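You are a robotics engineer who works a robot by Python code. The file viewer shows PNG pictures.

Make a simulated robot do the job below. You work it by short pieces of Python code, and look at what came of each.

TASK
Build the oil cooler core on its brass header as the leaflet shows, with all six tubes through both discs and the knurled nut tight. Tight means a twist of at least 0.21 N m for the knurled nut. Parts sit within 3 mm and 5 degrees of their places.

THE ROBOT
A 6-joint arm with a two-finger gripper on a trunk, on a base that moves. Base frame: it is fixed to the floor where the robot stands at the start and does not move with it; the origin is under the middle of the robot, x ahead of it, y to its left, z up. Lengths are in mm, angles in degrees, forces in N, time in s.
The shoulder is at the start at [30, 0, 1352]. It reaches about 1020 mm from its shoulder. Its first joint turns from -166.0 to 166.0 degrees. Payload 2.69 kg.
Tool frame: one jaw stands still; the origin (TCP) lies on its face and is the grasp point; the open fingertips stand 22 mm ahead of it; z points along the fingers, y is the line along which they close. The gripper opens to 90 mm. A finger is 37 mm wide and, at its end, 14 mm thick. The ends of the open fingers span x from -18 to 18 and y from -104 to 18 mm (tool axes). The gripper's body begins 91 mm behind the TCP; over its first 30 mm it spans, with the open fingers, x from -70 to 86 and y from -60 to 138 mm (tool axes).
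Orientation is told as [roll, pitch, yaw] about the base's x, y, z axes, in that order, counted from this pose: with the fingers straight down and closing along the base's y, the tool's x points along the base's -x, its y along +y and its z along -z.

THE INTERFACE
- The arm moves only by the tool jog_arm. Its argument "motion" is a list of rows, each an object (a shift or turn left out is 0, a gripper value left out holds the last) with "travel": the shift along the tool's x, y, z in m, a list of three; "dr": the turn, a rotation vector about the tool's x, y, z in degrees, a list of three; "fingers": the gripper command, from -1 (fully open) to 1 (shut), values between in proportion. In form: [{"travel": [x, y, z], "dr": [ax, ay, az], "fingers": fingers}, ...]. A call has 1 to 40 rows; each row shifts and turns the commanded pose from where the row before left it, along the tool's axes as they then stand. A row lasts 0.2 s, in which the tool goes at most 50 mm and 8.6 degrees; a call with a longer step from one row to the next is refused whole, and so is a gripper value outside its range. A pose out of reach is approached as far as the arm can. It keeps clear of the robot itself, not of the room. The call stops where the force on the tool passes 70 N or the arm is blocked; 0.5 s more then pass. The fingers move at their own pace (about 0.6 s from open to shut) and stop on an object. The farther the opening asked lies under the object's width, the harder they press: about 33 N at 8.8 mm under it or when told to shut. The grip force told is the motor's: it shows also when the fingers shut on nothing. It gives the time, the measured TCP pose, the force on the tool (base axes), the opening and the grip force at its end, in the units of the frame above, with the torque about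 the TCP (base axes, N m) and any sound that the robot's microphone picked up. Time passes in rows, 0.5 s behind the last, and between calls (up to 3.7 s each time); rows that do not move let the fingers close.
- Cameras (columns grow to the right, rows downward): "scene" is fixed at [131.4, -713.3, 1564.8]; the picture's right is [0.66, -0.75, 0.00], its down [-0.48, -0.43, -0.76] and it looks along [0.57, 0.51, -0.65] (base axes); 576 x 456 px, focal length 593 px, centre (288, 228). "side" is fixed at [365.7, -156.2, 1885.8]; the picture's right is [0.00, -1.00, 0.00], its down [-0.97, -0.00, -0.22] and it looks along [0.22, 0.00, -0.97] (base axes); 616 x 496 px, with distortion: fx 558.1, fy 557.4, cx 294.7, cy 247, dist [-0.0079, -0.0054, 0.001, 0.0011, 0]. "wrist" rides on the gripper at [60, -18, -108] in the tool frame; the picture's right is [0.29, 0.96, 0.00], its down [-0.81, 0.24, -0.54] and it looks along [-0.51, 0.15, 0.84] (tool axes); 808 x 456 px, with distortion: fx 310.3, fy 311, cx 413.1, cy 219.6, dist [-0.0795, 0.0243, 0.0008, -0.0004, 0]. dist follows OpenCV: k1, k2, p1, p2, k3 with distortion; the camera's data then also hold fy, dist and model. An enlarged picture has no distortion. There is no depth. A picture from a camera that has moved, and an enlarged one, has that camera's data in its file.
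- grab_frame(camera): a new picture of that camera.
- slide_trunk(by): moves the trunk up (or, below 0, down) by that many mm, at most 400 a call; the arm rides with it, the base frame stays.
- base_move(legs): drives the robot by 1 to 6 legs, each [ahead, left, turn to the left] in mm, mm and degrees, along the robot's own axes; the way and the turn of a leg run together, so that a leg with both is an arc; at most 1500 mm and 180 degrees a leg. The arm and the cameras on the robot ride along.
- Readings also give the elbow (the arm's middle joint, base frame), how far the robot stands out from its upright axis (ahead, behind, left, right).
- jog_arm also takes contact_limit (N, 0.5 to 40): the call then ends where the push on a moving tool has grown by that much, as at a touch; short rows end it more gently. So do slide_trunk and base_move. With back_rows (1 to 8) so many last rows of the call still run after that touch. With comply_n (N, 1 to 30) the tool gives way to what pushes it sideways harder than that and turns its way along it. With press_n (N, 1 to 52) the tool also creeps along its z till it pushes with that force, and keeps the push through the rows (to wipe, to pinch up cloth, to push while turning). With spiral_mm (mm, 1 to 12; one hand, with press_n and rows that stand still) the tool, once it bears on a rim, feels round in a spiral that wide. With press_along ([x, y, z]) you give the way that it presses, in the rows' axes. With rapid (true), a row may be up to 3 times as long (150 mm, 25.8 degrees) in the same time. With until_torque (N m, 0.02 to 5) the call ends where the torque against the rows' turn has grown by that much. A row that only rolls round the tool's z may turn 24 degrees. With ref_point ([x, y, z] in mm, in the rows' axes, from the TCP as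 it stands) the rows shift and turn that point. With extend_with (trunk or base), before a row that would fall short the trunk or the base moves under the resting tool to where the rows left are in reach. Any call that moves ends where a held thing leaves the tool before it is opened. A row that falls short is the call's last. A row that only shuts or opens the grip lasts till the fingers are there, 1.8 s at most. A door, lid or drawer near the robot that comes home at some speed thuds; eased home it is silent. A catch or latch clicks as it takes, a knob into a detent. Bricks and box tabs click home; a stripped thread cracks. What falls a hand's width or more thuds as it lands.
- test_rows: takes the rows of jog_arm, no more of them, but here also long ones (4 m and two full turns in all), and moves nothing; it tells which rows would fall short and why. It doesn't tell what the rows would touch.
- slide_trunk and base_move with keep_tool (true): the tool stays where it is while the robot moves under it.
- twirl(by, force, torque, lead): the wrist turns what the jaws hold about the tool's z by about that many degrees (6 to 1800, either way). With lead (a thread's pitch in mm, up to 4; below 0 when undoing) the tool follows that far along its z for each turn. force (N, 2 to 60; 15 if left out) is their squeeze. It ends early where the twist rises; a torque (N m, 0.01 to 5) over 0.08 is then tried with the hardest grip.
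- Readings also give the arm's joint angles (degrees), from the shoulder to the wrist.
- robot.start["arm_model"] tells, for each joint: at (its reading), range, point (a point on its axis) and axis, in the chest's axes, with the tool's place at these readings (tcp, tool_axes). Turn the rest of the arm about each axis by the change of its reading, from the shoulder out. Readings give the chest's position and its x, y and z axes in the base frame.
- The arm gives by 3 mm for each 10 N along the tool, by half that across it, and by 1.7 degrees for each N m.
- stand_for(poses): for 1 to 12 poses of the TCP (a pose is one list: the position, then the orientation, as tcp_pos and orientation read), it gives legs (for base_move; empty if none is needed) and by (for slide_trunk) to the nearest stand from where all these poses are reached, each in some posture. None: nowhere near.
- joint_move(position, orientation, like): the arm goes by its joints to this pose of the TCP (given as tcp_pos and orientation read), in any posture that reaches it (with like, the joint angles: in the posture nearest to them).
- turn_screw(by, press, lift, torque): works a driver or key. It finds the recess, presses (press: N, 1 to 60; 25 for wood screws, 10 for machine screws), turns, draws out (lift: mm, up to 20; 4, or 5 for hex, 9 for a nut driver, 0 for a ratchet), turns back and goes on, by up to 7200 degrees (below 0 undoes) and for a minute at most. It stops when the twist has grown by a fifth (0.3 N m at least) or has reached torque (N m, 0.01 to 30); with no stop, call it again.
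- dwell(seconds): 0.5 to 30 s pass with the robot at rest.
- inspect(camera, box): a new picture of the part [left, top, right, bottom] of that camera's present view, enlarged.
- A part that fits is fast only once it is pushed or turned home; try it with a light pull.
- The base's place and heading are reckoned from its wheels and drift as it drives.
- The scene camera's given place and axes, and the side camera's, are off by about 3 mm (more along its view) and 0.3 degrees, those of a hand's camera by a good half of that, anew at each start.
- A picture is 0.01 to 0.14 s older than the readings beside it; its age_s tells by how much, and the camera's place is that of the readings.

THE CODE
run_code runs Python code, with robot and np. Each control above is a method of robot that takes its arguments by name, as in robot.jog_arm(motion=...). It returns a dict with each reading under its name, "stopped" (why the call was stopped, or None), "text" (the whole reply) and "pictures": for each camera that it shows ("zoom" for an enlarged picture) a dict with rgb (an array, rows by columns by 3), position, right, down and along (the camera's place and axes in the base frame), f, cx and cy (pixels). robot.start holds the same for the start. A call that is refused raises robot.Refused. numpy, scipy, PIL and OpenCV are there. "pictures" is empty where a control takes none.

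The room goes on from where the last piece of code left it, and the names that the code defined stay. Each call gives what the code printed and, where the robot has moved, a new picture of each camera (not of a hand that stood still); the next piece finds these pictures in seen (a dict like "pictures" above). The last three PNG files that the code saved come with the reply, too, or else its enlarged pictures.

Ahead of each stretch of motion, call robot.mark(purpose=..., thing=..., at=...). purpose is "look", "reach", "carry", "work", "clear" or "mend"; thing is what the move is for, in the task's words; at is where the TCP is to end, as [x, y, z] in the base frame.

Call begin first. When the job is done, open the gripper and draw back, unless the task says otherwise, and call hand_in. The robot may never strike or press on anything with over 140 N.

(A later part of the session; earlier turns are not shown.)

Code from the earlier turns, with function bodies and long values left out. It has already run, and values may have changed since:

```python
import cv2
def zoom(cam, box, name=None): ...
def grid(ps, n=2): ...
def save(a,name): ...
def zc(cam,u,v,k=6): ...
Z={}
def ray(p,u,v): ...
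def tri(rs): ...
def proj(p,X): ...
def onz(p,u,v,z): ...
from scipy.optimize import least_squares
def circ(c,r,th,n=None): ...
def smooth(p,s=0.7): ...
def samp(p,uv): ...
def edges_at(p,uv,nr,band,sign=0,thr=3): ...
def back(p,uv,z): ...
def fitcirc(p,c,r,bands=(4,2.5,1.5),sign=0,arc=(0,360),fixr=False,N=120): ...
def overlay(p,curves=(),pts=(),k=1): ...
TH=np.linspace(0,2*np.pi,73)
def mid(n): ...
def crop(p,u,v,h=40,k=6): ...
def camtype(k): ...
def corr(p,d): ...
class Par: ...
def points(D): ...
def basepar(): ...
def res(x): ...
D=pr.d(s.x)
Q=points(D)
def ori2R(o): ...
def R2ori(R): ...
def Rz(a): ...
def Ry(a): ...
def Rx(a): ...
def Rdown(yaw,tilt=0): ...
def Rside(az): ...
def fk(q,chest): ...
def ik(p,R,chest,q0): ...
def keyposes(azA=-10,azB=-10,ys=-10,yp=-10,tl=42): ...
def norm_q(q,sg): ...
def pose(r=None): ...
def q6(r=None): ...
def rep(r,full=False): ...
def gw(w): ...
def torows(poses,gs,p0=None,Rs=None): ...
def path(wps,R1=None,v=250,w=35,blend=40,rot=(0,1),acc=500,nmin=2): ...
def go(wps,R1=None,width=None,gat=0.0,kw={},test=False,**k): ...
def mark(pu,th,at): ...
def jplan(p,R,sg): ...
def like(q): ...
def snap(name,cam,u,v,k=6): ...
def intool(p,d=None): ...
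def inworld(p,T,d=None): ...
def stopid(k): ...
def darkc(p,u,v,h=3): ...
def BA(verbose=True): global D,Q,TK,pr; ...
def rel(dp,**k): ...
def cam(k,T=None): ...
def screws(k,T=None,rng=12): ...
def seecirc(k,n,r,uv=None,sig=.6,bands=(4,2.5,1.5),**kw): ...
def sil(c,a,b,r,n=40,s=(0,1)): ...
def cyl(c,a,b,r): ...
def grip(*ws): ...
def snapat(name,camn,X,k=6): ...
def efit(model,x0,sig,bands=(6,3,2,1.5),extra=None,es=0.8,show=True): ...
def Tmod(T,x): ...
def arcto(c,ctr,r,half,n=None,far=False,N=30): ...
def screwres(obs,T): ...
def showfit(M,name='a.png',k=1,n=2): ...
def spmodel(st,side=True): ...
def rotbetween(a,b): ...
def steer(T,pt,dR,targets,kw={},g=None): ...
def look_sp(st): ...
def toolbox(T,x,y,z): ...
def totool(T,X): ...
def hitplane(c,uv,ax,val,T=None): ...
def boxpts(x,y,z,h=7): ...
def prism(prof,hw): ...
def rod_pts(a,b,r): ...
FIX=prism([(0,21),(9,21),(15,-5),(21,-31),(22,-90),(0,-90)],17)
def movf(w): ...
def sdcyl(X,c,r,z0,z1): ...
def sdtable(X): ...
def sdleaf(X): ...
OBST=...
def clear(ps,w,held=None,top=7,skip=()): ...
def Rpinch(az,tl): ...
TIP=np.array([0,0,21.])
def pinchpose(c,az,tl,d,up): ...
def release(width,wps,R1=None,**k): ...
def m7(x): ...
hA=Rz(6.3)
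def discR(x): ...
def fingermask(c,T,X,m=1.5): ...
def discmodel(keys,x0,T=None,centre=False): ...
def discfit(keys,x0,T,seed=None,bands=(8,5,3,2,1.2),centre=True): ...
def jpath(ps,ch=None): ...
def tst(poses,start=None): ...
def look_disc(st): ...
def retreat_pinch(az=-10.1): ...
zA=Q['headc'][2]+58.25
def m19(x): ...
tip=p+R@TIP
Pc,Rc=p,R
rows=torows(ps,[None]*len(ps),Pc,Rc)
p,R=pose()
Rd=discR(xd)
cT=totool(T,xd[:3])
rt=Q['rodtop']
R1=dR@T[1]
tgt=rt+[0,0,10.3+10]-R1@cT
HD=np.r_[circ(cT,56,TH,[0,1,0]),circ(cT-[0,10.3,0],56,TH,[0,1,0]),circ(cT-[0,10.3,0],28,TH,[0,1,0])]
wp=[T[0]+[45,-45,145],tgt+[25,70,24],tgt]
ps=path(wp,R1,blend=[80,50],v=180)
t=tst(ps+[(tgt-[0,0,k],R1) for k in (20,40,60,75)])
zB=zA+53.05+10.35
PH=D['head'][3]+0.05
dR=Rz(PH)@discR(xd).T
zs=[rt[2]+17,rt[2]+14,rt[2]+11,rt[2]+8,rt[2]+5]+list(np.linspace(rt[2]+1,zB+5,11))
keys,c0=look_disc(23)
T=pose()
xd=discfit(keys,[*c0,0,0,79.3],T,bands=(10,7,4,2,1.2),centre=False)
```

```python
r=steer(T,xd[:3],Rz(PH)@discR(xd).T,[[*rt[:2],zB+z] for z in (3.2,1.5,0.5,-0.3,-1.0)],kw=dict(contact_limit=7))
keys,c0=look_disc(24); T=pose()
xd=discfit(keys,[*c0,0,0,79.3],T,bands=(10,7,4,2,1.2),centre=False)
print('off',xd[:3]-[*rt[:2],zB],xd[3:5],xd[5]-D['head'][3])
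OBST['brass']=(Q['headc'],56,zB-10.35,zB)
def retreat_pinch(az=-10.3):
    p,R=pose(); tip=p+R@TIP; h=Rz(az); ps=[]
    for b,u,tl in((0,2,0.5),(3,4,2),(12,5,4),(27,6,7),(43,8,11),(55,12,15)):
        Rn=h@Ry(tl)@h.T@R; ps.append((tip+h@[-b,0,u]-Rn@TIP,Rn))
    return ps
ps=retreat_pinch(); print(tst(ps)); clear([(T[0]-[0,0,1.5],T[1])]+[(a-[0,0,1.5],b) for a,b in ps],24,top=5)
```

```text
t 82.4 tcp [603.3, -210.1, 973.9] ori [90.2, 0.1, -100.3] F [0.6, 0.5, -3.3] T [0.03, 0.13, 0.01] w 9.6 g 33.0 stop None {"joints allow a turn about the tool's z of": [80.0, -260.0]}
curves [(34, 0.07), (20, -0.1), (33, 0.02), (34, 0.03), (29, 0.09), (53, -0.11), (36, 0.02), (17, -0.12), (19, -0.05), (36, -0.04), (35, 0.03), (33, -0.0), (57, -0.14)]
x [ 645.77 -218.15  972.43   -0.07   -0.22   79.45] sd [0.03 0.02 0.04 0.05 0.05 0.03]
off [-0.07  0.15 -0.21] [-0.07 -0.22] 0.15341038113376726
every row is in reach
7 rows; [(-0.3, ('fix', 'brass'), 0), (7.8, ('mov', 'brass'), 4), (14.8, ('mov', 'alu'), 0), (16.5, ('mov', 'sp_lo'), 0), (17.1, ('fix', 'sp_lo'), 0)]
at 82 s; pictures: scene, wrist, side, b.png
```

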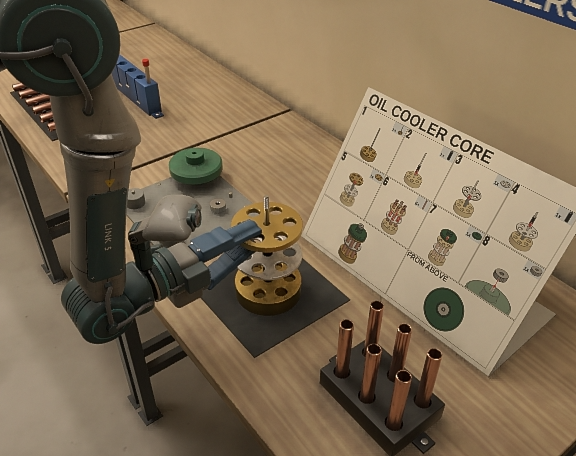

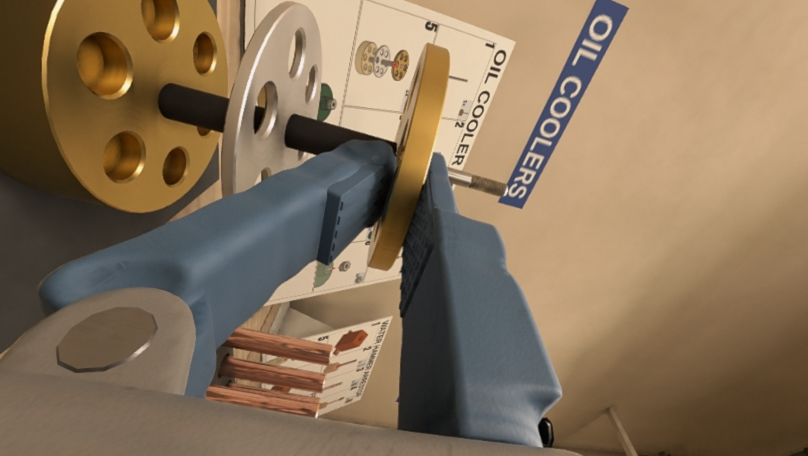

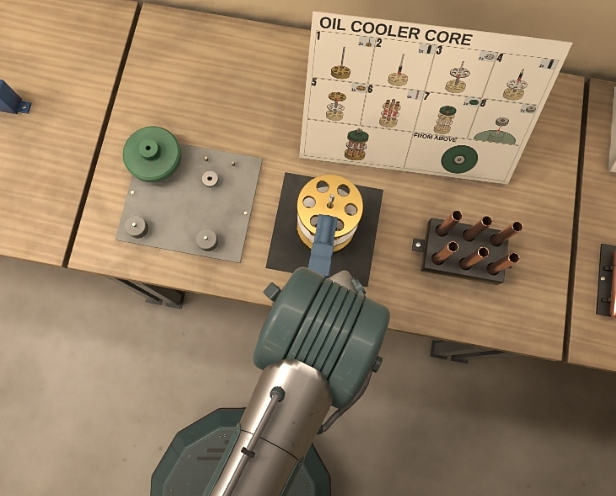

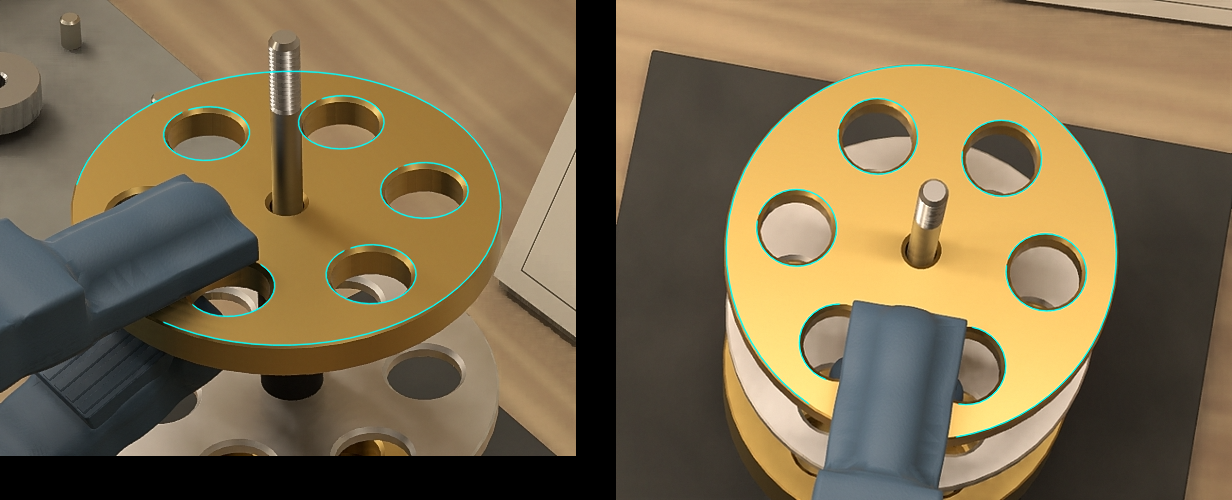

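```python
mark('clear','brass disc',ps[-1][0])
r=rep(robot.jog_arm(motion=[{'fingers':gw(27)}]+torows(ps,[None]*len(ps))))
c0=np.array([*rt[:2],zB]); snapat('s25_g','scene',c0-[0,0,5]); snapat('d25_g','side',c0); snapat('s25_a','scene',np.array([*rt[:2],zA-20]))
xd=discfit(['s25_g','d25_g'],[*c0,0,0,79.3],None,bands=(6,4,2,1.2),centre=False); XB=xd.copy()
print('off',xd[:3]-c0,xd[3:5],xd[5]-D['head'][3])
save(Z['s25_a']['rgb'],'a.png')
c=cam('s_t2'); 
for n in 'FEC':
    xx=efit(lambda x:[(c,X) for X in sil(c,Q['t'+n]+[x[0],-x[0],-5],Q['t'+n]+[x[1],-x[1],-95],x[2])],[0,0,9],[1,1,1],bands=(3,2,1.5),show=False); print(n,xx)
c=cam('d25_g')
BM=np.array([75,-35,0.]); Rv=Rdown(-10.7)
preF=Q['tF']-Rv@[0,-13,21+22]
p1=preF-BM; q,ch=jplan(p1,Rv,1); print(p1,q6(),q)
ps=[fk(q6()*(1-t)+q*t,ch)[:2] for t in np.linspace(0,1,21)]; clear(ps,27)
print(np.array([p for p,_ in ps[::2]]).round())
for n,(p,R) in dict(tC=(Q['tC']+[0,9,-5],Rv),tChi=(Q['tC']+[0,9,160],Rv),cap=(Q['capc']+[0,18,0],Rdown(0)),nut=(Q['nutc']+[0,16,8],Rdown(0)),put=(Q['headc']+[-36,0,270],Rv)).items():
    print(n,ik(p,R,ch+BM,[0,50,80,0,40,0]))
```

```text
t 84.6 tcp [548.9, -201.1, 990.9] ori [75.1, 0.3, -100.6] F [0.4, 0.1, 0.1] T [-0.01, 0.0, -0.02] w 26.8 g 0.1 stop None {"joints allow a turn about the tool's z of": [80.0, -250.0]}
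curves [(33, 0.11), (34, 0.15), (34, 0.0), (36, -0.02), (33, 0.1), (35, 0.05), (65, -0.12), (35, 0.02), (36, -0.06), (36, 0.01), (36, -0.02), (36, 0.02), (35, 0.03), (63, -0.17)]
x [ 646.45 -218.05  972.36   -0.1     0.09   79.48] sd [0.02 0.02 0.03 0.04 0.04 0.03]
off [ 0.61  0.25 -0.28] [-0.1   0.09] 0.17510880559366626
F [ 0.51 -0.56  8.93]
E [0.13 0.68 8.8 ]
C [0.11 0.02 9.46]
[ 485.58 -482.65  999.38] [ 28.5  74.4 122.5 -17.4 -91.5  85.1] [ 46.85  64.9   73.38   0.03  41.86 -36.18]
21 rows; [(-6.2, ('fix', 'tD'), 12), (1.8, ('fix', 'brass'), 2), (12.2, ('mov', 'tD'), 10), (16.1, ('fix', 'tE'), 15), (18.8, ('mov', 'tE'), 13), (24.7, ('fix', 'alu'), 4), (25.3, ('mov', 'alu'), 3)]
[[ 549. -199.  995.]
 [ 563. -237.  965.]
 [ 571. -277.  942.]
 [ 573. -317.  925.]
 [ 569. -355.  915.]
 [ 561. -389.  911.]
 [ 549. -418.  915.]
 [ 535. -443.  925.]
 [ 519. -461.  943.]
 [ 503. -475.  968.]
 [ 486. -483.  999.]]
tC (array([ 44.52,  76.74,  54.98,   0.03,  48.43, -33.85]), np.float64(2.978207966430625e-13))
tChi (array([ 44.53,  60.4 ,  61.8 ,   0.03,  57.95, -33.85]), np.float64(1.8675190743330027e-11))
cap (array([-14.44,  83.32,  51.34,   0.2 ,  45.39,  14.3 ]), np.float64(1.9722222020219764e-13))
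nut (array([-5.45, 80.45, 67.63,  0.25, 32.  ,  5.24]), np.float64(4.6001299416672513e-11))
put (array([ 20.15,  39.32, 105.54,   0.15,  35.26,  -9.57]), np.float64(2.8537214743820118e-12))
at 85 s; pictures: scene, wrist, side, b.png, a.png
```

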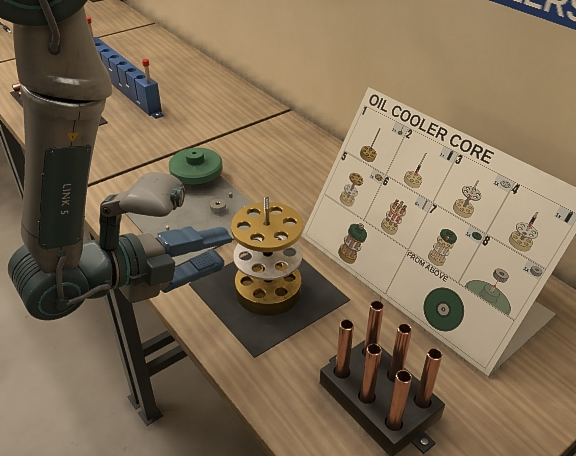

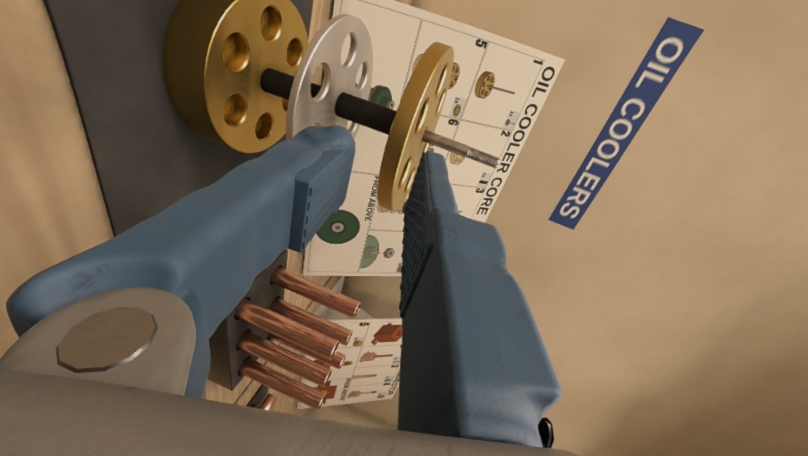

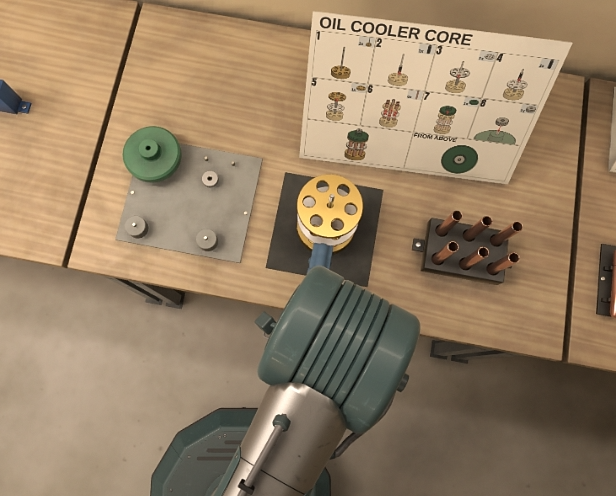

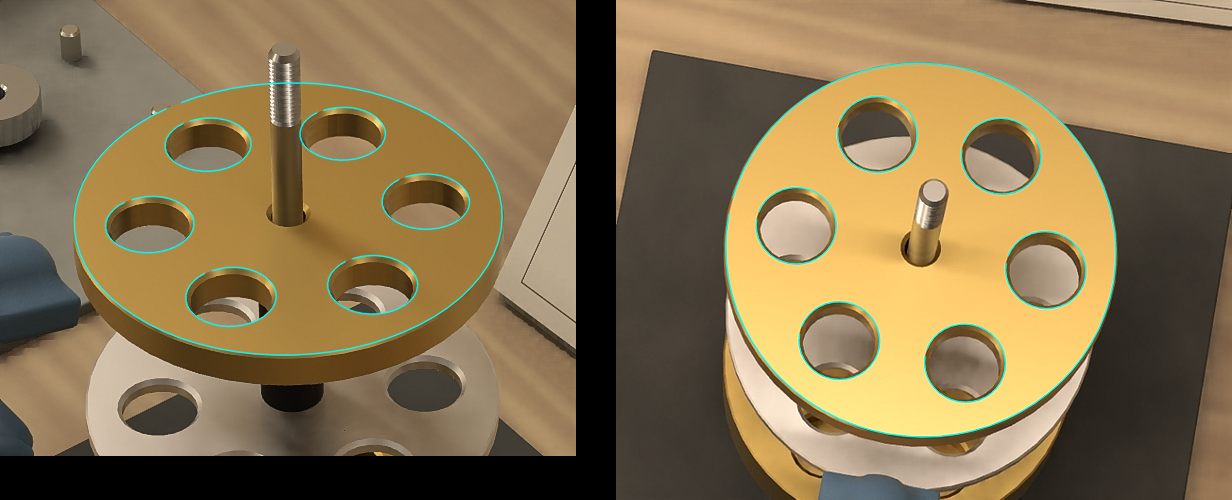

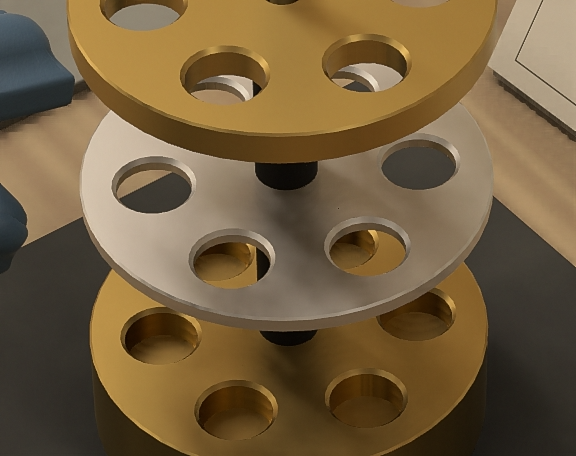

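```python
pm=np.array([485,-330,1030.]); Rm=Rdown(-34,48)@Rz(25)
p,R=pose()
ps=go([p+[-35,-35,22],pm],Rm,w=42,test=True); clear(ps,27,top=3); J=jpath(ps); print(J.round())
qm=J[-1,:6]; ps2=[fk(qm*(1-t)+q*t,ch)[:2] for t in np.linspace(0,1,21)]; clear(ps2,27,top=3); print(np.array([p for p,_ in ps2[::4]]).round())
clear([(p1+BM*t,Rv) for t in np.linspace(0,1,5)],27,top=3)
```

```text
11 every row is in reach
11 rows; [(27.5, ('fix', 'brass'), 0), (34.9, ('mov', 'brass'), 0), (54.9, ('mov', 'alu'), 0)]
[[ 29.  74. 123. -18. -90.  84.   0.]
 [ 30.  72. 124. -18. -88.  81.   0.]
 [ 32.  70. 126. -19. -84.  76.   0.]
 [ 34.  66. 128. -19. -78.  69.   0.]
 [ 35.  63. 129. -18. -72.  62.   0.]
 [ 36.  60. 130. -16. -66.  54.   0.]
 [ 37.  57. 129. -13. -60.  47.   0.]
 [ 37.  55. 129. -10. -54.  38.   0.]
 [ 37.  54. 128.  -6. -51.  31.   0.]
 [ 37.  53. 128.  -4. -49.  27.   0.]
 [ 37.  53. 127.  -3. -49.  25.   0.]]
21 rows; [(41.4, ('fix', 'tD'), 10), (42.9, ('fix', 'tE'), 15), (52.7, ('mov', 'tF'), 17)]
[[ 485. -330. 1030.]
 [ 497. -370.  998.]
 [ 503. -407.  979.]
 [ 502. -438.  973.]
 [ 496. -463.  980.]
 [ 486. -483.  999.]]
5 rows; [(22.7, ('fix', 'tF'), 4), (25.3, ('mov', 'tF'), 3), (27.6, ('fix', 'tE'), 3)]
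at 85 s; pictures: scene, wrist, side
```

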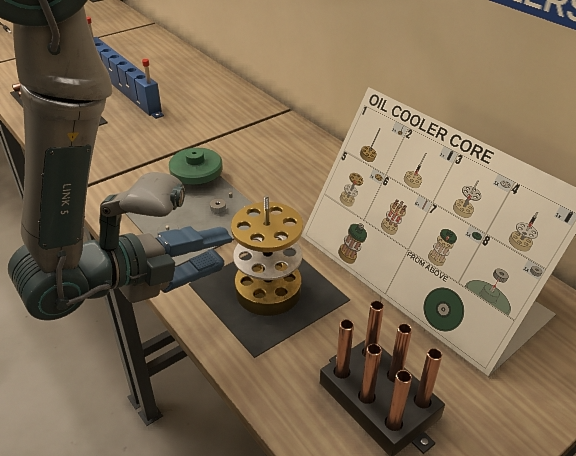

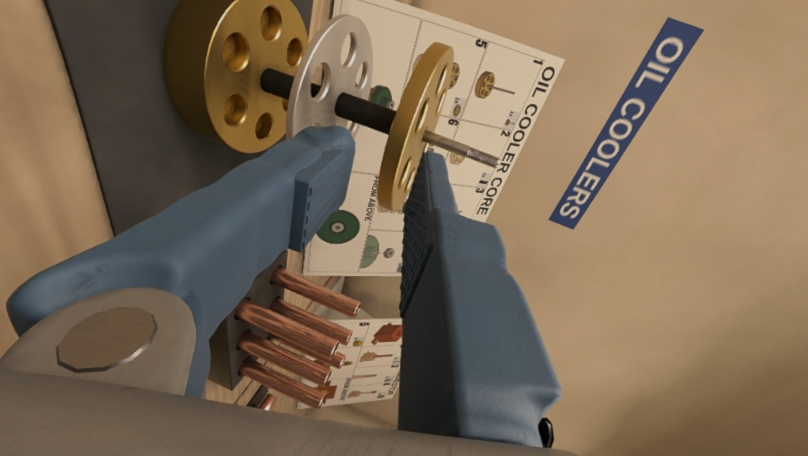

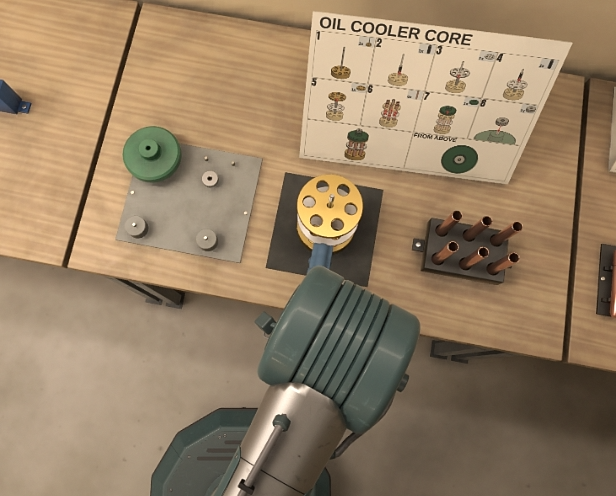

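```python
BM=np.array([85,0,0.]); preF=Q['tF']-Rv@[0,-13,21+25]; p1=preF-BM; q,ch=jplan(p1,Rv,1)
mark('reach','first tube',Q['tF']-Rv@[0,-9.8,-5])
r=go([p+[-35,-35,22],pm],Rm,w=42)
if r['stopped'] is None:
    r=rep(robot.joint_move(position=[float(v) for v in p1],orientation=[0,0,-10.7],like=like(q)))
if r['stopped'] is None:
    r=rep(robot.base_move(legs=[[85,0,0]]),True)
p,R=pose()
snap('w26_a','wrist',430,190,1.5); snapat('s26_g','scene',p+R@[0,-60,-112],5); snapat('s26_r','scene',Q['tF']+[0,0,10],5)
c=cam('w26_a')
save(grid([overlay(c,[circ(Q['t'+n],8.4,TH) for n in 'ABCDEF']),Z['s26_g']['rgb'],Z['s26_r']['rgb']]),'a.png')
```

```text
t 87.2 tcp [485.8, -329.6, 1030.2] ori [25.0, -42.5, -68.5] F [0.5, -0.4, -0.6] T [0.0, -0.02, 0.01] w 26.8 g 0.0 stop None {"joints allow a turn about the tool's z of": [140.0, -190.0]}
t 89.9 tcp [475.6, -518.6, 1003.0] ori [0.2, 0.0, -10.7] F [-0.4, 0.6, 0.0] T [0.0, 0.04, -0.01] w 26.8 g 0.0 stop None {}
clock: 91.4
tcp_pos: [561.9, -518.9, 1001.0]
orientation: [0.2, 0.1, -10.8]
ft_force: [-0.3, 0.1, 0.9]
torque: [0.01, 0.02, -0.02]
gripper_width: 26.8
grasp_force: 0.1
joint angles: [49.3, 66.0, 0.0, 69.0, 0.1, 44.9, -38.8]
elbow: [365.8, -296.7, 1480.2]
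trunk travel left (down, up): [-421.0, 119.0]
robot x, y, heading: [86.2, -1.3, -0.2]
stands out: [585.0, 270.0, 270.0, 582.0]
chest position: [90.4, -4.1, 1352.0]
chest axes: [[1.0, -0.0011, -0.0035], [0.0011, 1.0, 0.003], [0.0035, -0.003, 1.0]]
at 91 s; pictures: scene, wrist, side, a.png
```

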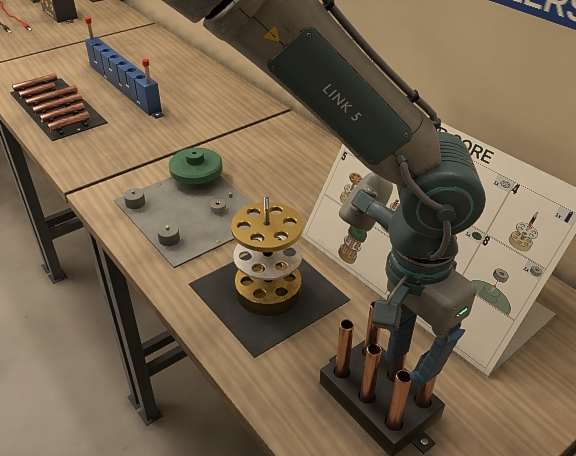

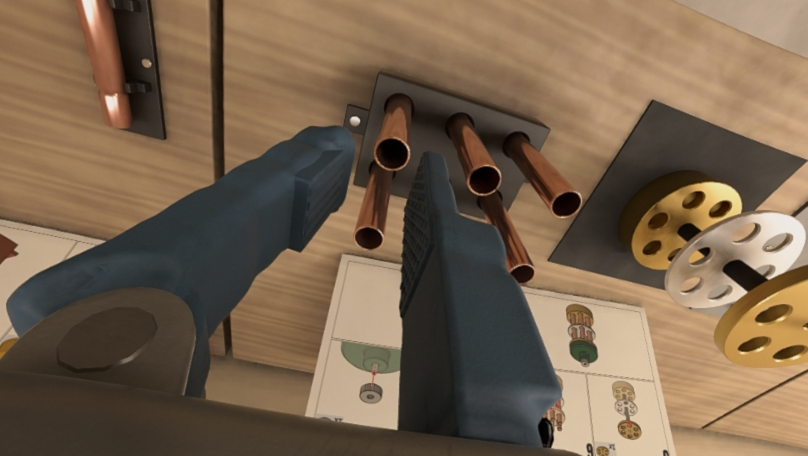

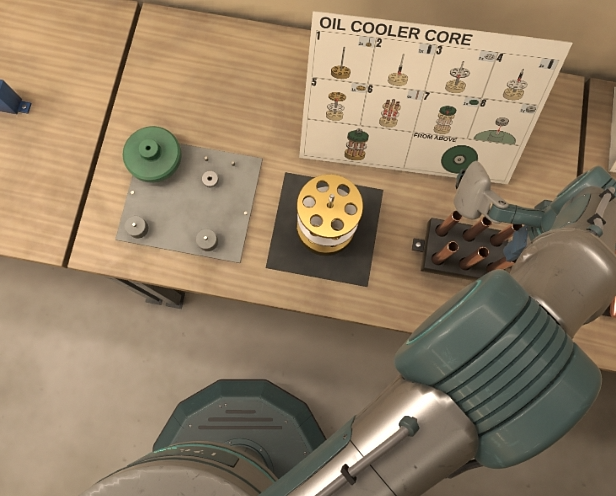

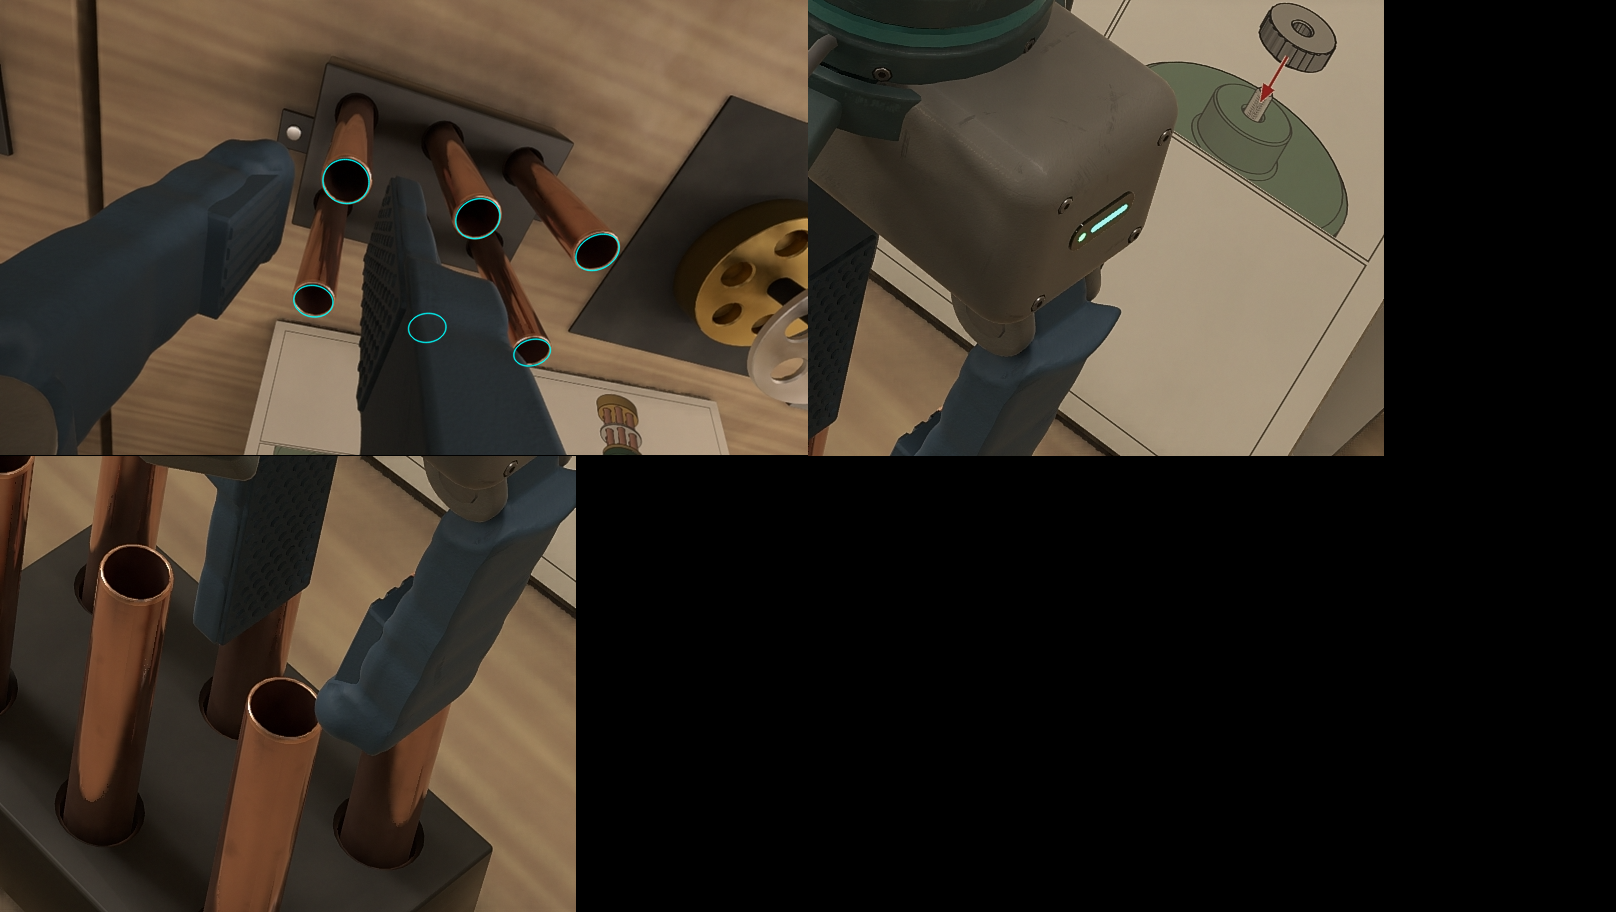

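```python
def locate(st,obs,sc,sp=2.0,sr=.2):
    T0=pose()
    def f(x):
        T=Tmod(T0,x); r=[(proj(cam(k,T),Q[n])[0]-uv)/s for n,k,uv,s in obs]
        return np.concatenate(r+([screwres(sc,T)*.5] if sc else [])+[x/np.array([sp]*3+[sr]*3)])
    s=least_squares(f,np.zeros(6),loss='soft_l1',f_scale=2); print('hand err',s.x,'res',np.abs(s.fun[:-6]).max().round(1))
    TK[str(st)]=Tmod(T0,s.x); return TK[str(st)]
ob=[seecirc('w26_a','t'+n,8.37,sig=.3) for n in 'FEDC']; sc=screws('s26_g',rng=16)
T=locate(26,ob,sc); print(totool(T,Q['tF']))
snapat('w26_b','wrist',Q['tF']-[0,0,25],5); c=cam('w26_b'); smooth(c)
m=lambda x:[(c,X) for X in sil(c,Q['tF']+[0,x[0],-2],Q['tF']+[0,x[1],-70],x[2])]+[(c,circ(Q['tF']+[x[3],x[4],0],x[5],TH))]
xx=efit(m,[0,0,9,0,0,8.4],[1,1,1,1,1,1],bands=(5,3,1.5)); showfit(m(xx),k=2,n=1)
c=cam('d25_g')
for i in range(6):
    a=np.radians(XB[5]-60*i); h_=XB[:3]+D['Rp'][0]*np.array([np.cos(a),np.sin(a),0]); Q['H%d'%(i+1)]=h_
print(efit(lambda x:[(c,arcto(c,Q['H%d'%i]-[0,0,x[1]],x[0],110,far=True)) for i in (2,3,4)],[10.1,1.3],[.5,.3],bands=(1.5,1.2)))
```

```text
w26_a tF [-0.61  0.21  0.  ] 8.15 [346.74 180.58] 0.16 120
w26_a tE [-0.6  -0.24  0.  ] 8.14 [477.51 217.73] 0.15 120
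w26_a tD [-0.61 -0.71  0.  ] 8.06 [596.32 251.38] 0.19 120
w26_a tC [-1.11  0.2   0.  ] 8.11 [313.98 299.54] 0.2 120
screws s26_g shift [ 5.  -4.5] local [[0.5, 0.1], [-1.4, 0.4], [0.5, 0.4], [0.1, 0.4]] score [0.26 0.29 0.22 0.21]
hand err [ 0.22 -0.29  1.27  0.11  0.1   0.15] res 1.5
[  1.64 -12.01  45.83]
curves [(33, 0.05), (37, -0.08), (73, -0.01)]
x [-0.03  0.17  9.42 -0.02 -0.08  8.38] sd [0.03 0.03 0.01 0.02 0.02 0.01]
curves [(29, -0.08), (27, -0.08), (28, 0.08)]
x [10.24  1.37] sd [0.04 0.16]
[10.24  1.37]
at 91 s; pictures: a.png
```

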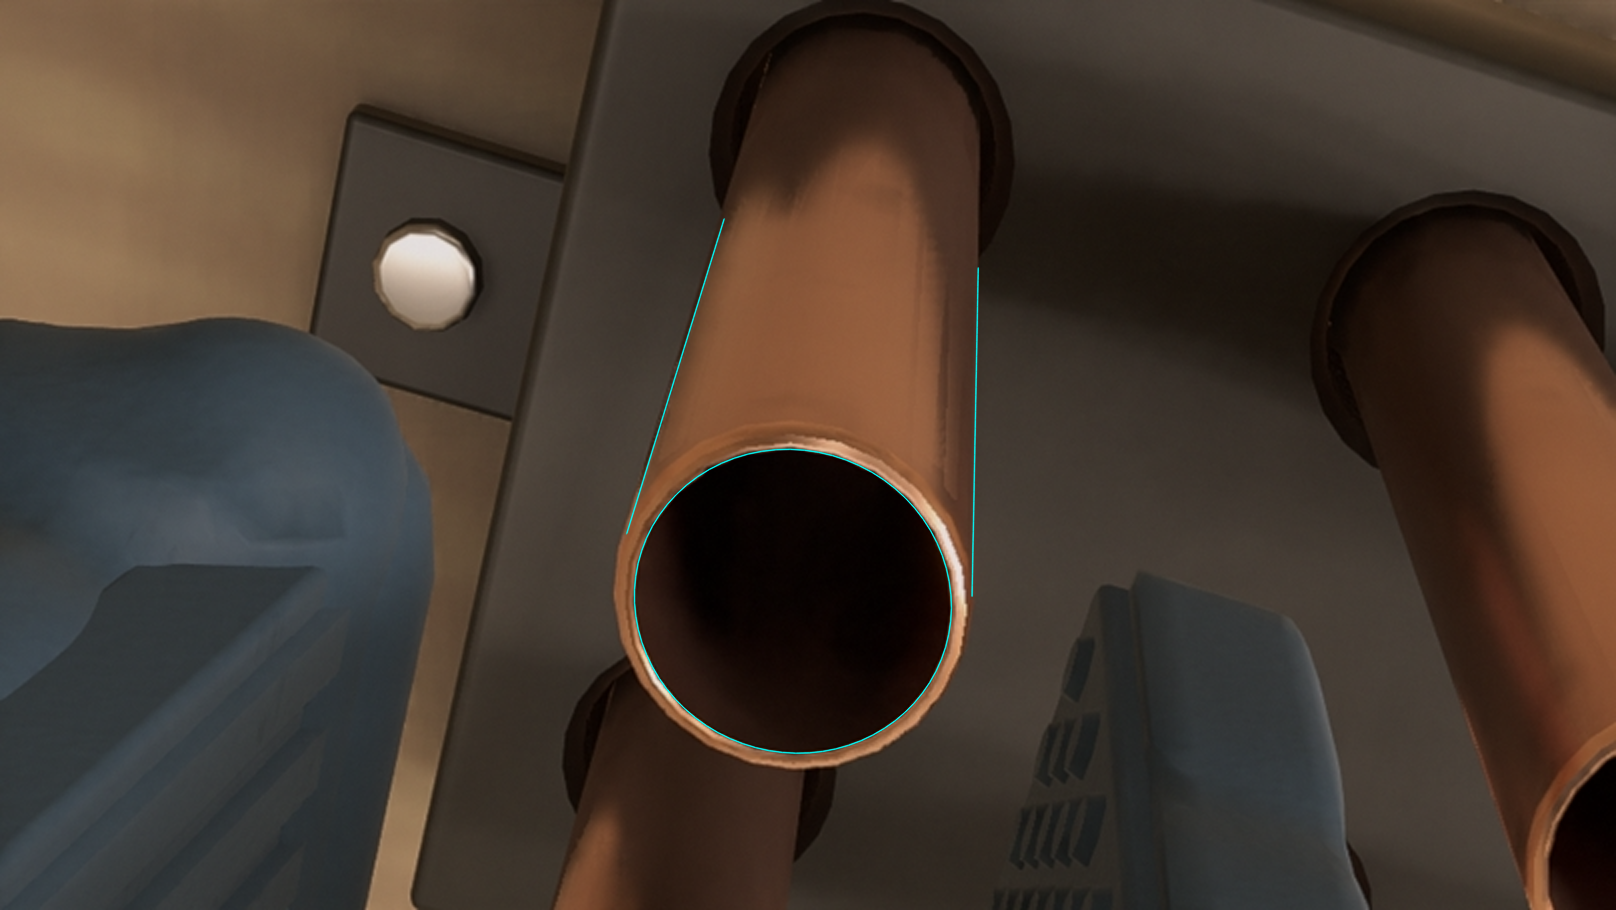

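```python
zB=XB[2]; OBST['brass']=(Q['headc'],56,zB-10.35,zB); RT=9.45; LT=132.0
GT=np.array([0,-10.4,-5.])
def take_tube(n,T):
    dR=Rv@T[1].T; p,R=pose()
    tg=Q['t'+n]-Rv@GT; d=tg-T[0]
    r=go([p+d+Rv@[0,1.2,-24],p+d],dR@R,v=120,blend=8)
    r=grip(22,8)
    return r
def holeaim(i):
    a=np.radians(D['head'][3]+0.12-60*(i-1)); return np.array([*(Q['headc'][:2]+AIM+D['Rp'][0]*np.array([np.cos(a),np.sin(a)])),zB])
AIM=np.array([0.3,-0.1])
def carry_tube(n,i,yaw,via=(),err=np.zeros(3),gap=9,run=True):
    OBST.pop('t'+n,None); p,R=pose(); R1=Rz(yaw+10.7)@R; bT=np.array([0,-9.8,LT-5])
    tgt=holeaim(i)+[0,0,gap]-R1@bT-err; hz=tgt[2]+10
    wp=[np.array([p[0],p[1],hz])]+[np.array([*(np.array(v)-(R1@bT)[:2]),hz]) for v in via]
    u=tgt-wp[-1]; u[2]=0; u/=np.linalg.norm(u); wp+=[tgt-u*12+[0,0,8],tgt]
    held=rod_pts(bT-[0,0,LT],bT,RT); kw=dict(blend=[50]+[30]*len(via)+[10],rot=(.3,.95),v=260,w=42)
    ps=path(wp,R1,**kw); t=tst(ps); clear(ps,19,held,top=3); print(t)
    if run and t.startswith('every'):
        mark('carry','tube',holeaim(i)-R1@[0,-9.8,24]); return go(wp,R1,**kw)
r=take_tube('F',T)
if 16<r['gripper_width']<19.5:
    r=carry_tube('F',5,-10.7,err=np.array([.2,0,1.]),gap=12)
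    p,R=pose(); b=p+R@[0,-9.8,LT-5]
    snap('w27_a','wrist',415,140,2.2); snapat('s27_g','scene',p+R@[0,-60,-112]); snapat('s27_r','scene',b+[0,0,25],4.5)
    c=cam('w27_a'); c2=cam('s27_r')
    save(grid([overlay(c,[circ(Q['H%d'%i],11.42,TH) for i in range(1,7)]+cyl(c,b+[0,0,LT],b,RT)),Z['s27_g']['rgb'],overlay(c2,cyl(c2,b+[0,0,LT],b,RT))]),'a.png')
```

```text
t 92.5 tcp [558.1, -520.4, 951.7] ori [0.0, -0.1, -10.7] F [0.5, -0.3, -0.1] T [0.01, -0.03, 0.0] w 26.8 g 0.0 stop None {"joints allow a turn about the tool's z of": [210.0, -130.0]}
t 93.4 tcp [558.3, -520.3, 951.6] ori [-0.1, -0.3, -10.6] F [0.1, 0.6, 1.4] T [0.05, 0.02, 0.01] w 18.0 g 32.8 stop None {'mean force': [-0.16, 0.09, 0.39], "joints allow a turn about the tool's z of": [210.0, -130.0]}
14 rows; [(10.9, ('held', 'brass'), 13), (12.1, ('held', 'table'), 0), (19.3, ('fix', 'tE'), 0)]
every row is in reach
t 96.8 tcp [615.6, -220.8, 1109.1] ori [0.0, -0.1, -10.8] F [0.2, -0.6, -1.1] T [0.04, 0.0, 0.01] w 18.0 g 33.0 stop None {"joints allow a turn about the tool's z of": [180.0, -160.0]}
at 97 s; pictures: scene, wrist, side, a.png
```

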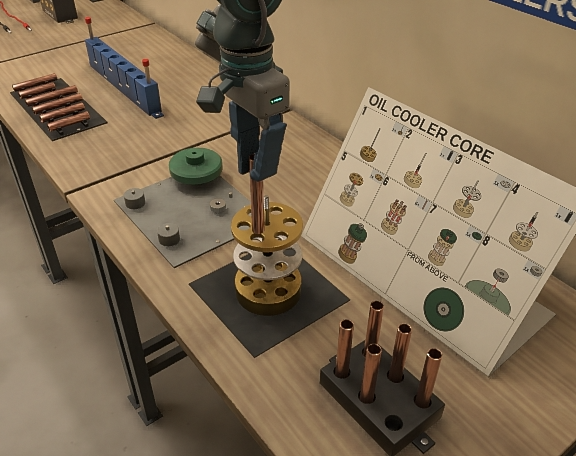

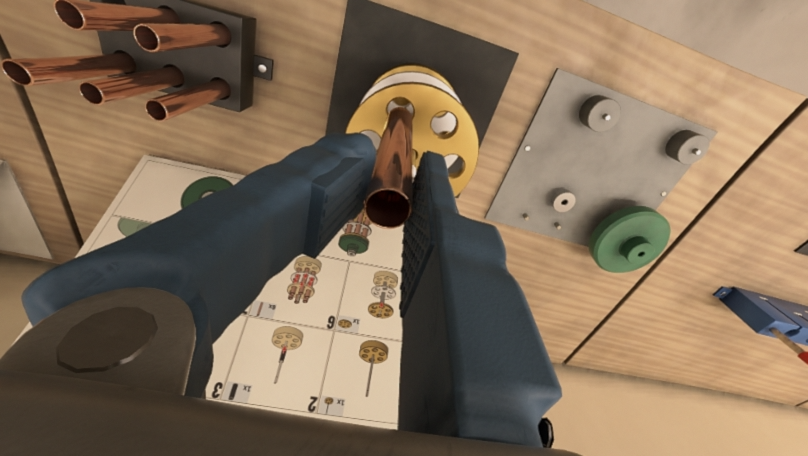

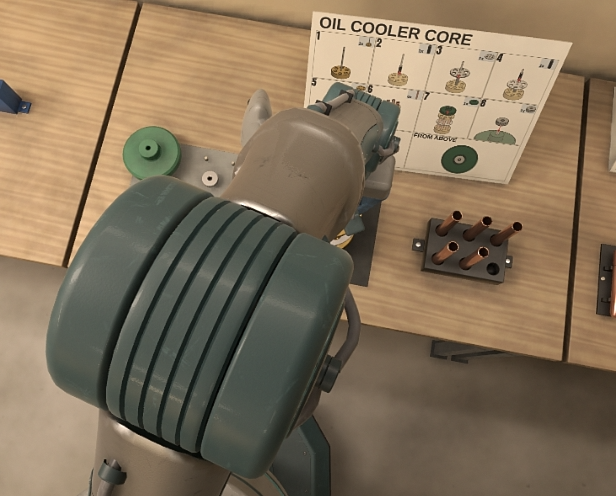

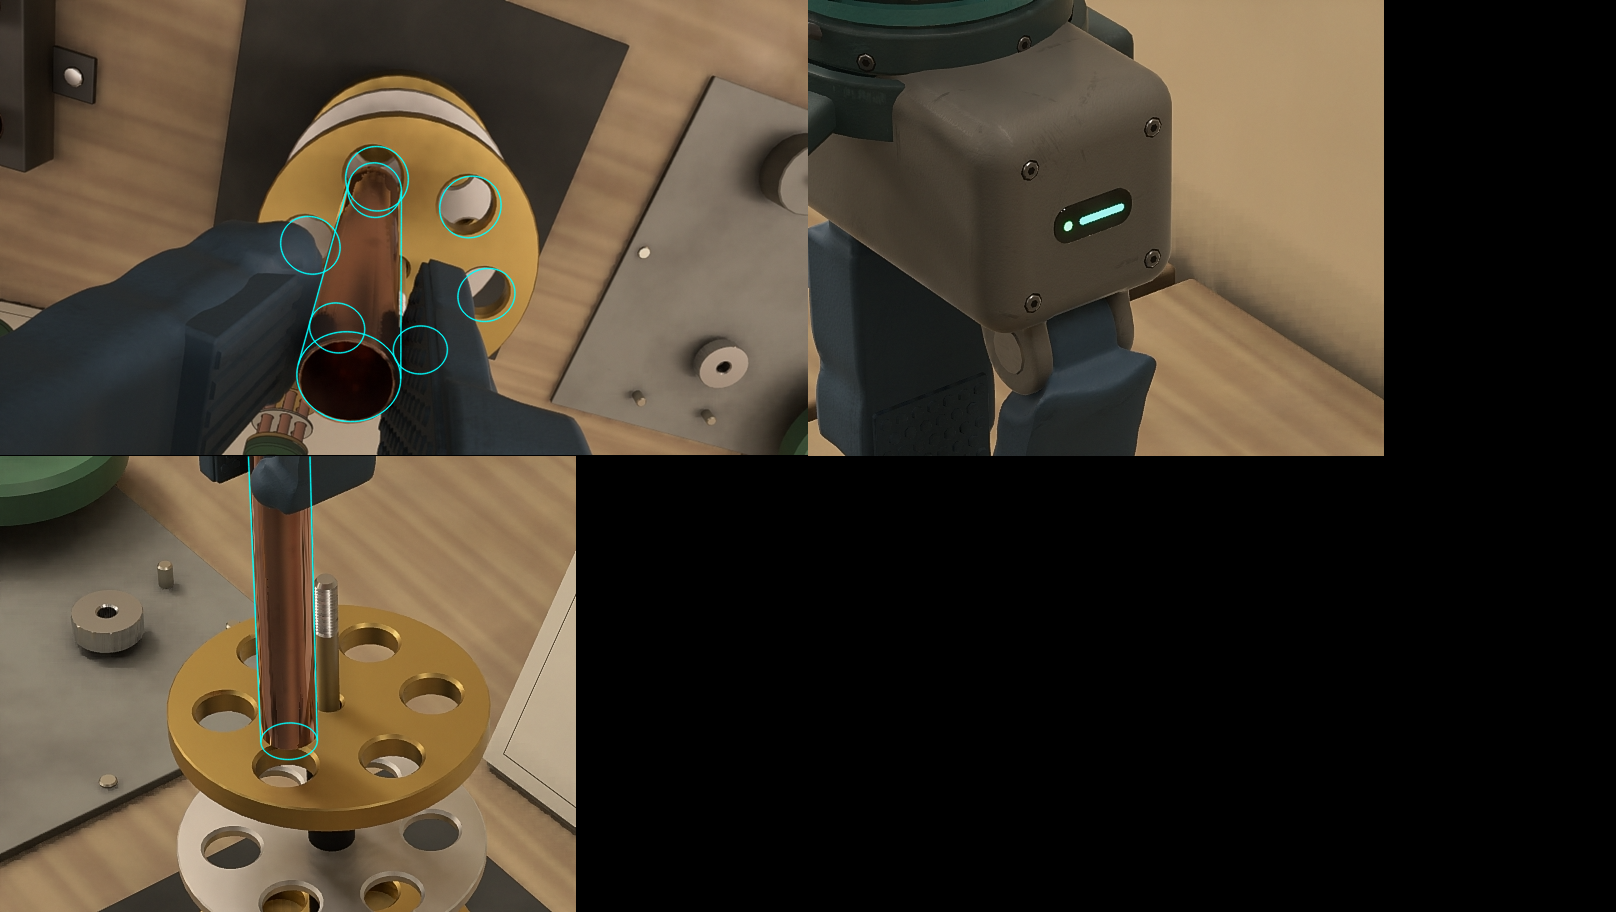

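```python
def handmask(c,T,X,w=18,tube=None,m=4):
    ok=np.ones(len(X),bool); uv=proj(c,X)
    parts=[FIX[FIX[:,2]>-70],movf(w)[movf(w)[:,2]>-70]]+([tube] if tube is not None else [])
    for V in parts:
        hull=cv2.convexHull(proj(c,T[0]+V@T[1].T).astype(np.float32))
        ok&=np.array([cv2.pointPolygonTest(hull,(float(u),float(v)),True)<-m for u,v in uv])
    return ok
def runs(L,ok,nmin=6):
    if ok.all(): return [L]
    i=np.argmin(ok); L=np.roll(L,-i,0); ok=np.roll(ok,-i); out=[];cur=[]
    for p_,o in zip(L,ok):
        if o: cur.append(p_)
        else:
            if len(cur)>=nmin: out.append(np.array(cur))
            cur=[]
    if len(cur)>=nmin: out.append(np.array(cur))
    return out
def look_tube(st,i,shoot=True):
    global XB
    p,R=T0=pose(); b=p+R@[0,-9.8,LT-5]; w,g,s_='w%s_a'%st,'s%s_g'%st,'s%s_r'%st
    snap(w,'wrist',410,150,2.7); snapat(g,'scene',p+R@[0,-60,-112]); snapat(s_,'scene',np.array([*(b[:2]+XB[:2])/2,b[2]+25]),5.2)
    for k in (w,s_): smooth(Z[k])
    sc=screws(g,rng=18); sg=np.array([2.]*3+[.15]*3)
    x=least_squares(lambda x:np.r_[screwres(sc,Tmod(T0,x)),x/sg],np.zeros(6)).x; T1=Tmod(T0,x)
    tb=rod_pts([0,-9.8,-5],[0,-9.8,LT-3],RT+1.2); rod=np.array([totool(T1,v) for v in rod_pts([*rt[:2],zB],rt,4.5)])
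    cs=cam(s_)
    loc=[circ([D['Rp'][0]*np.cos(a),D['Rp'][0]*np.sin(a),0],11.42,TH[:-1]) for a in np.radians(np.arange(6)*60)]
    put=lambda L,xb:xb[:3]+L@discR(xb).T
    Ls=[r_ for L in loc for r_ in runs(L,handmask(cs,T1,put(L,XB),tube=tb)&handmask(cs,T1,put(L,XB),tube=rod))]
    mk=lambda y:XB+[y[0],y[1],0,0,0,y[2]]
    y=efit(lambda y:[(cs,put(L,mk(y))) for L in Ls],[0,0,0],[1,1,2],bands=(2.5,1.5,1.2),show=False); XB=mk(y); print('brass',XB[:2]-rt[:2],round(XB[5]-D['head'][3],2))
    cw=cam(w,T1); Lw=[put(r_,XB) for L in loc+[circ([0,0,0],55.6,TH[:-1])] for r_ in runs(L,handmask(cw,T1,put(L,XB),tube=tb,m=6)&handmask(cw,T1,put(L,XB),tube=rod,m=6))]
    def mh(x): c=cam(w,Tmod(T1,x)); return [(c,L) for L in Lw]
    x2=efit(mh,np.zeros(6),sg,bands=(5,3,1.5),extra=lambda x:screwres(sc,Tmod(T1,x)),show=False); T=TK[str(st)]=Tmod(T1,x2); print('hand err',x+x2)
    cw=cam(w); a0=T[0]+T[1]@[0,-9.8,-5]; b0=T[0]+T[1]@[0,-9.8,LT-5]
    def mt(x):
        a=x[:3]; b=np.array([x[3],x[4],x[2]-x[5]]); n=(a-b)/np.linalg.norm(a-b)
        return [(cw,circ(a,8.38,TH[:-1],n))]+[(cw,X) for X in sil(cw,b,a,RT,s=(.02,.5))]+[(cs,X) for X in sil(cs,b,a,RT,s=(.02,.62),n=60)]+[(cs,arcto(cs,b+n*.6,RT-.1,60,n)),(cw,arcto(cw,b+n*.8,RT,70,n))]
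    x=efit(mt,[*a0,*b0[:2],LT],[2,2,2,3,3,LTS],bands=(8,5,3,1.5))
    a=x[:3]; b=np.array([x[3],x[4],x[2]-x[5]]); h_=holeaim(i)
    print('top',a-h_,'bottom',b-h_,'in tool',totool(T,a),totool(T,b))
    showfit(mt(x)+[(cw,L) for L in Lw]+[(cs,put(L,XB)) for L in Ls],k=1.5,n=2)
    return T,a,b
LTS=2
T,a,b=look_tube(27,5)
```

```text
screws s27_g shift [-2.5 -9. ] local [[-0.3, -0.2], [-0.4, 0.2], [0.2, -0.5], [0.3, -0.5]] score [0.31 0.31 0.33 0.34]
brass [0.59 0.24] 0.18
hand err [0.54 1.47 1.3  0.05 0.06 0.08]
curves [(69, -0.15), (33, 0.07), (40, -0.3), (59, 0.14), (58, -0.08), (30, -0.09), (28, 0.08)]
x [ 615.37 -229.34 1115.45  615.19 -229.78  130.91] sd [0.08 0.02 0.15 0.05 0.03 0.18]
top [  3.27   1.06 143.09] bottom [ 3.1   0.62 12.18] in tool [-1.11 -9.97 -5.05] [ -0.96 -10.52 125.86]
at 97 s; pictures: none, as the robot has not moved
```

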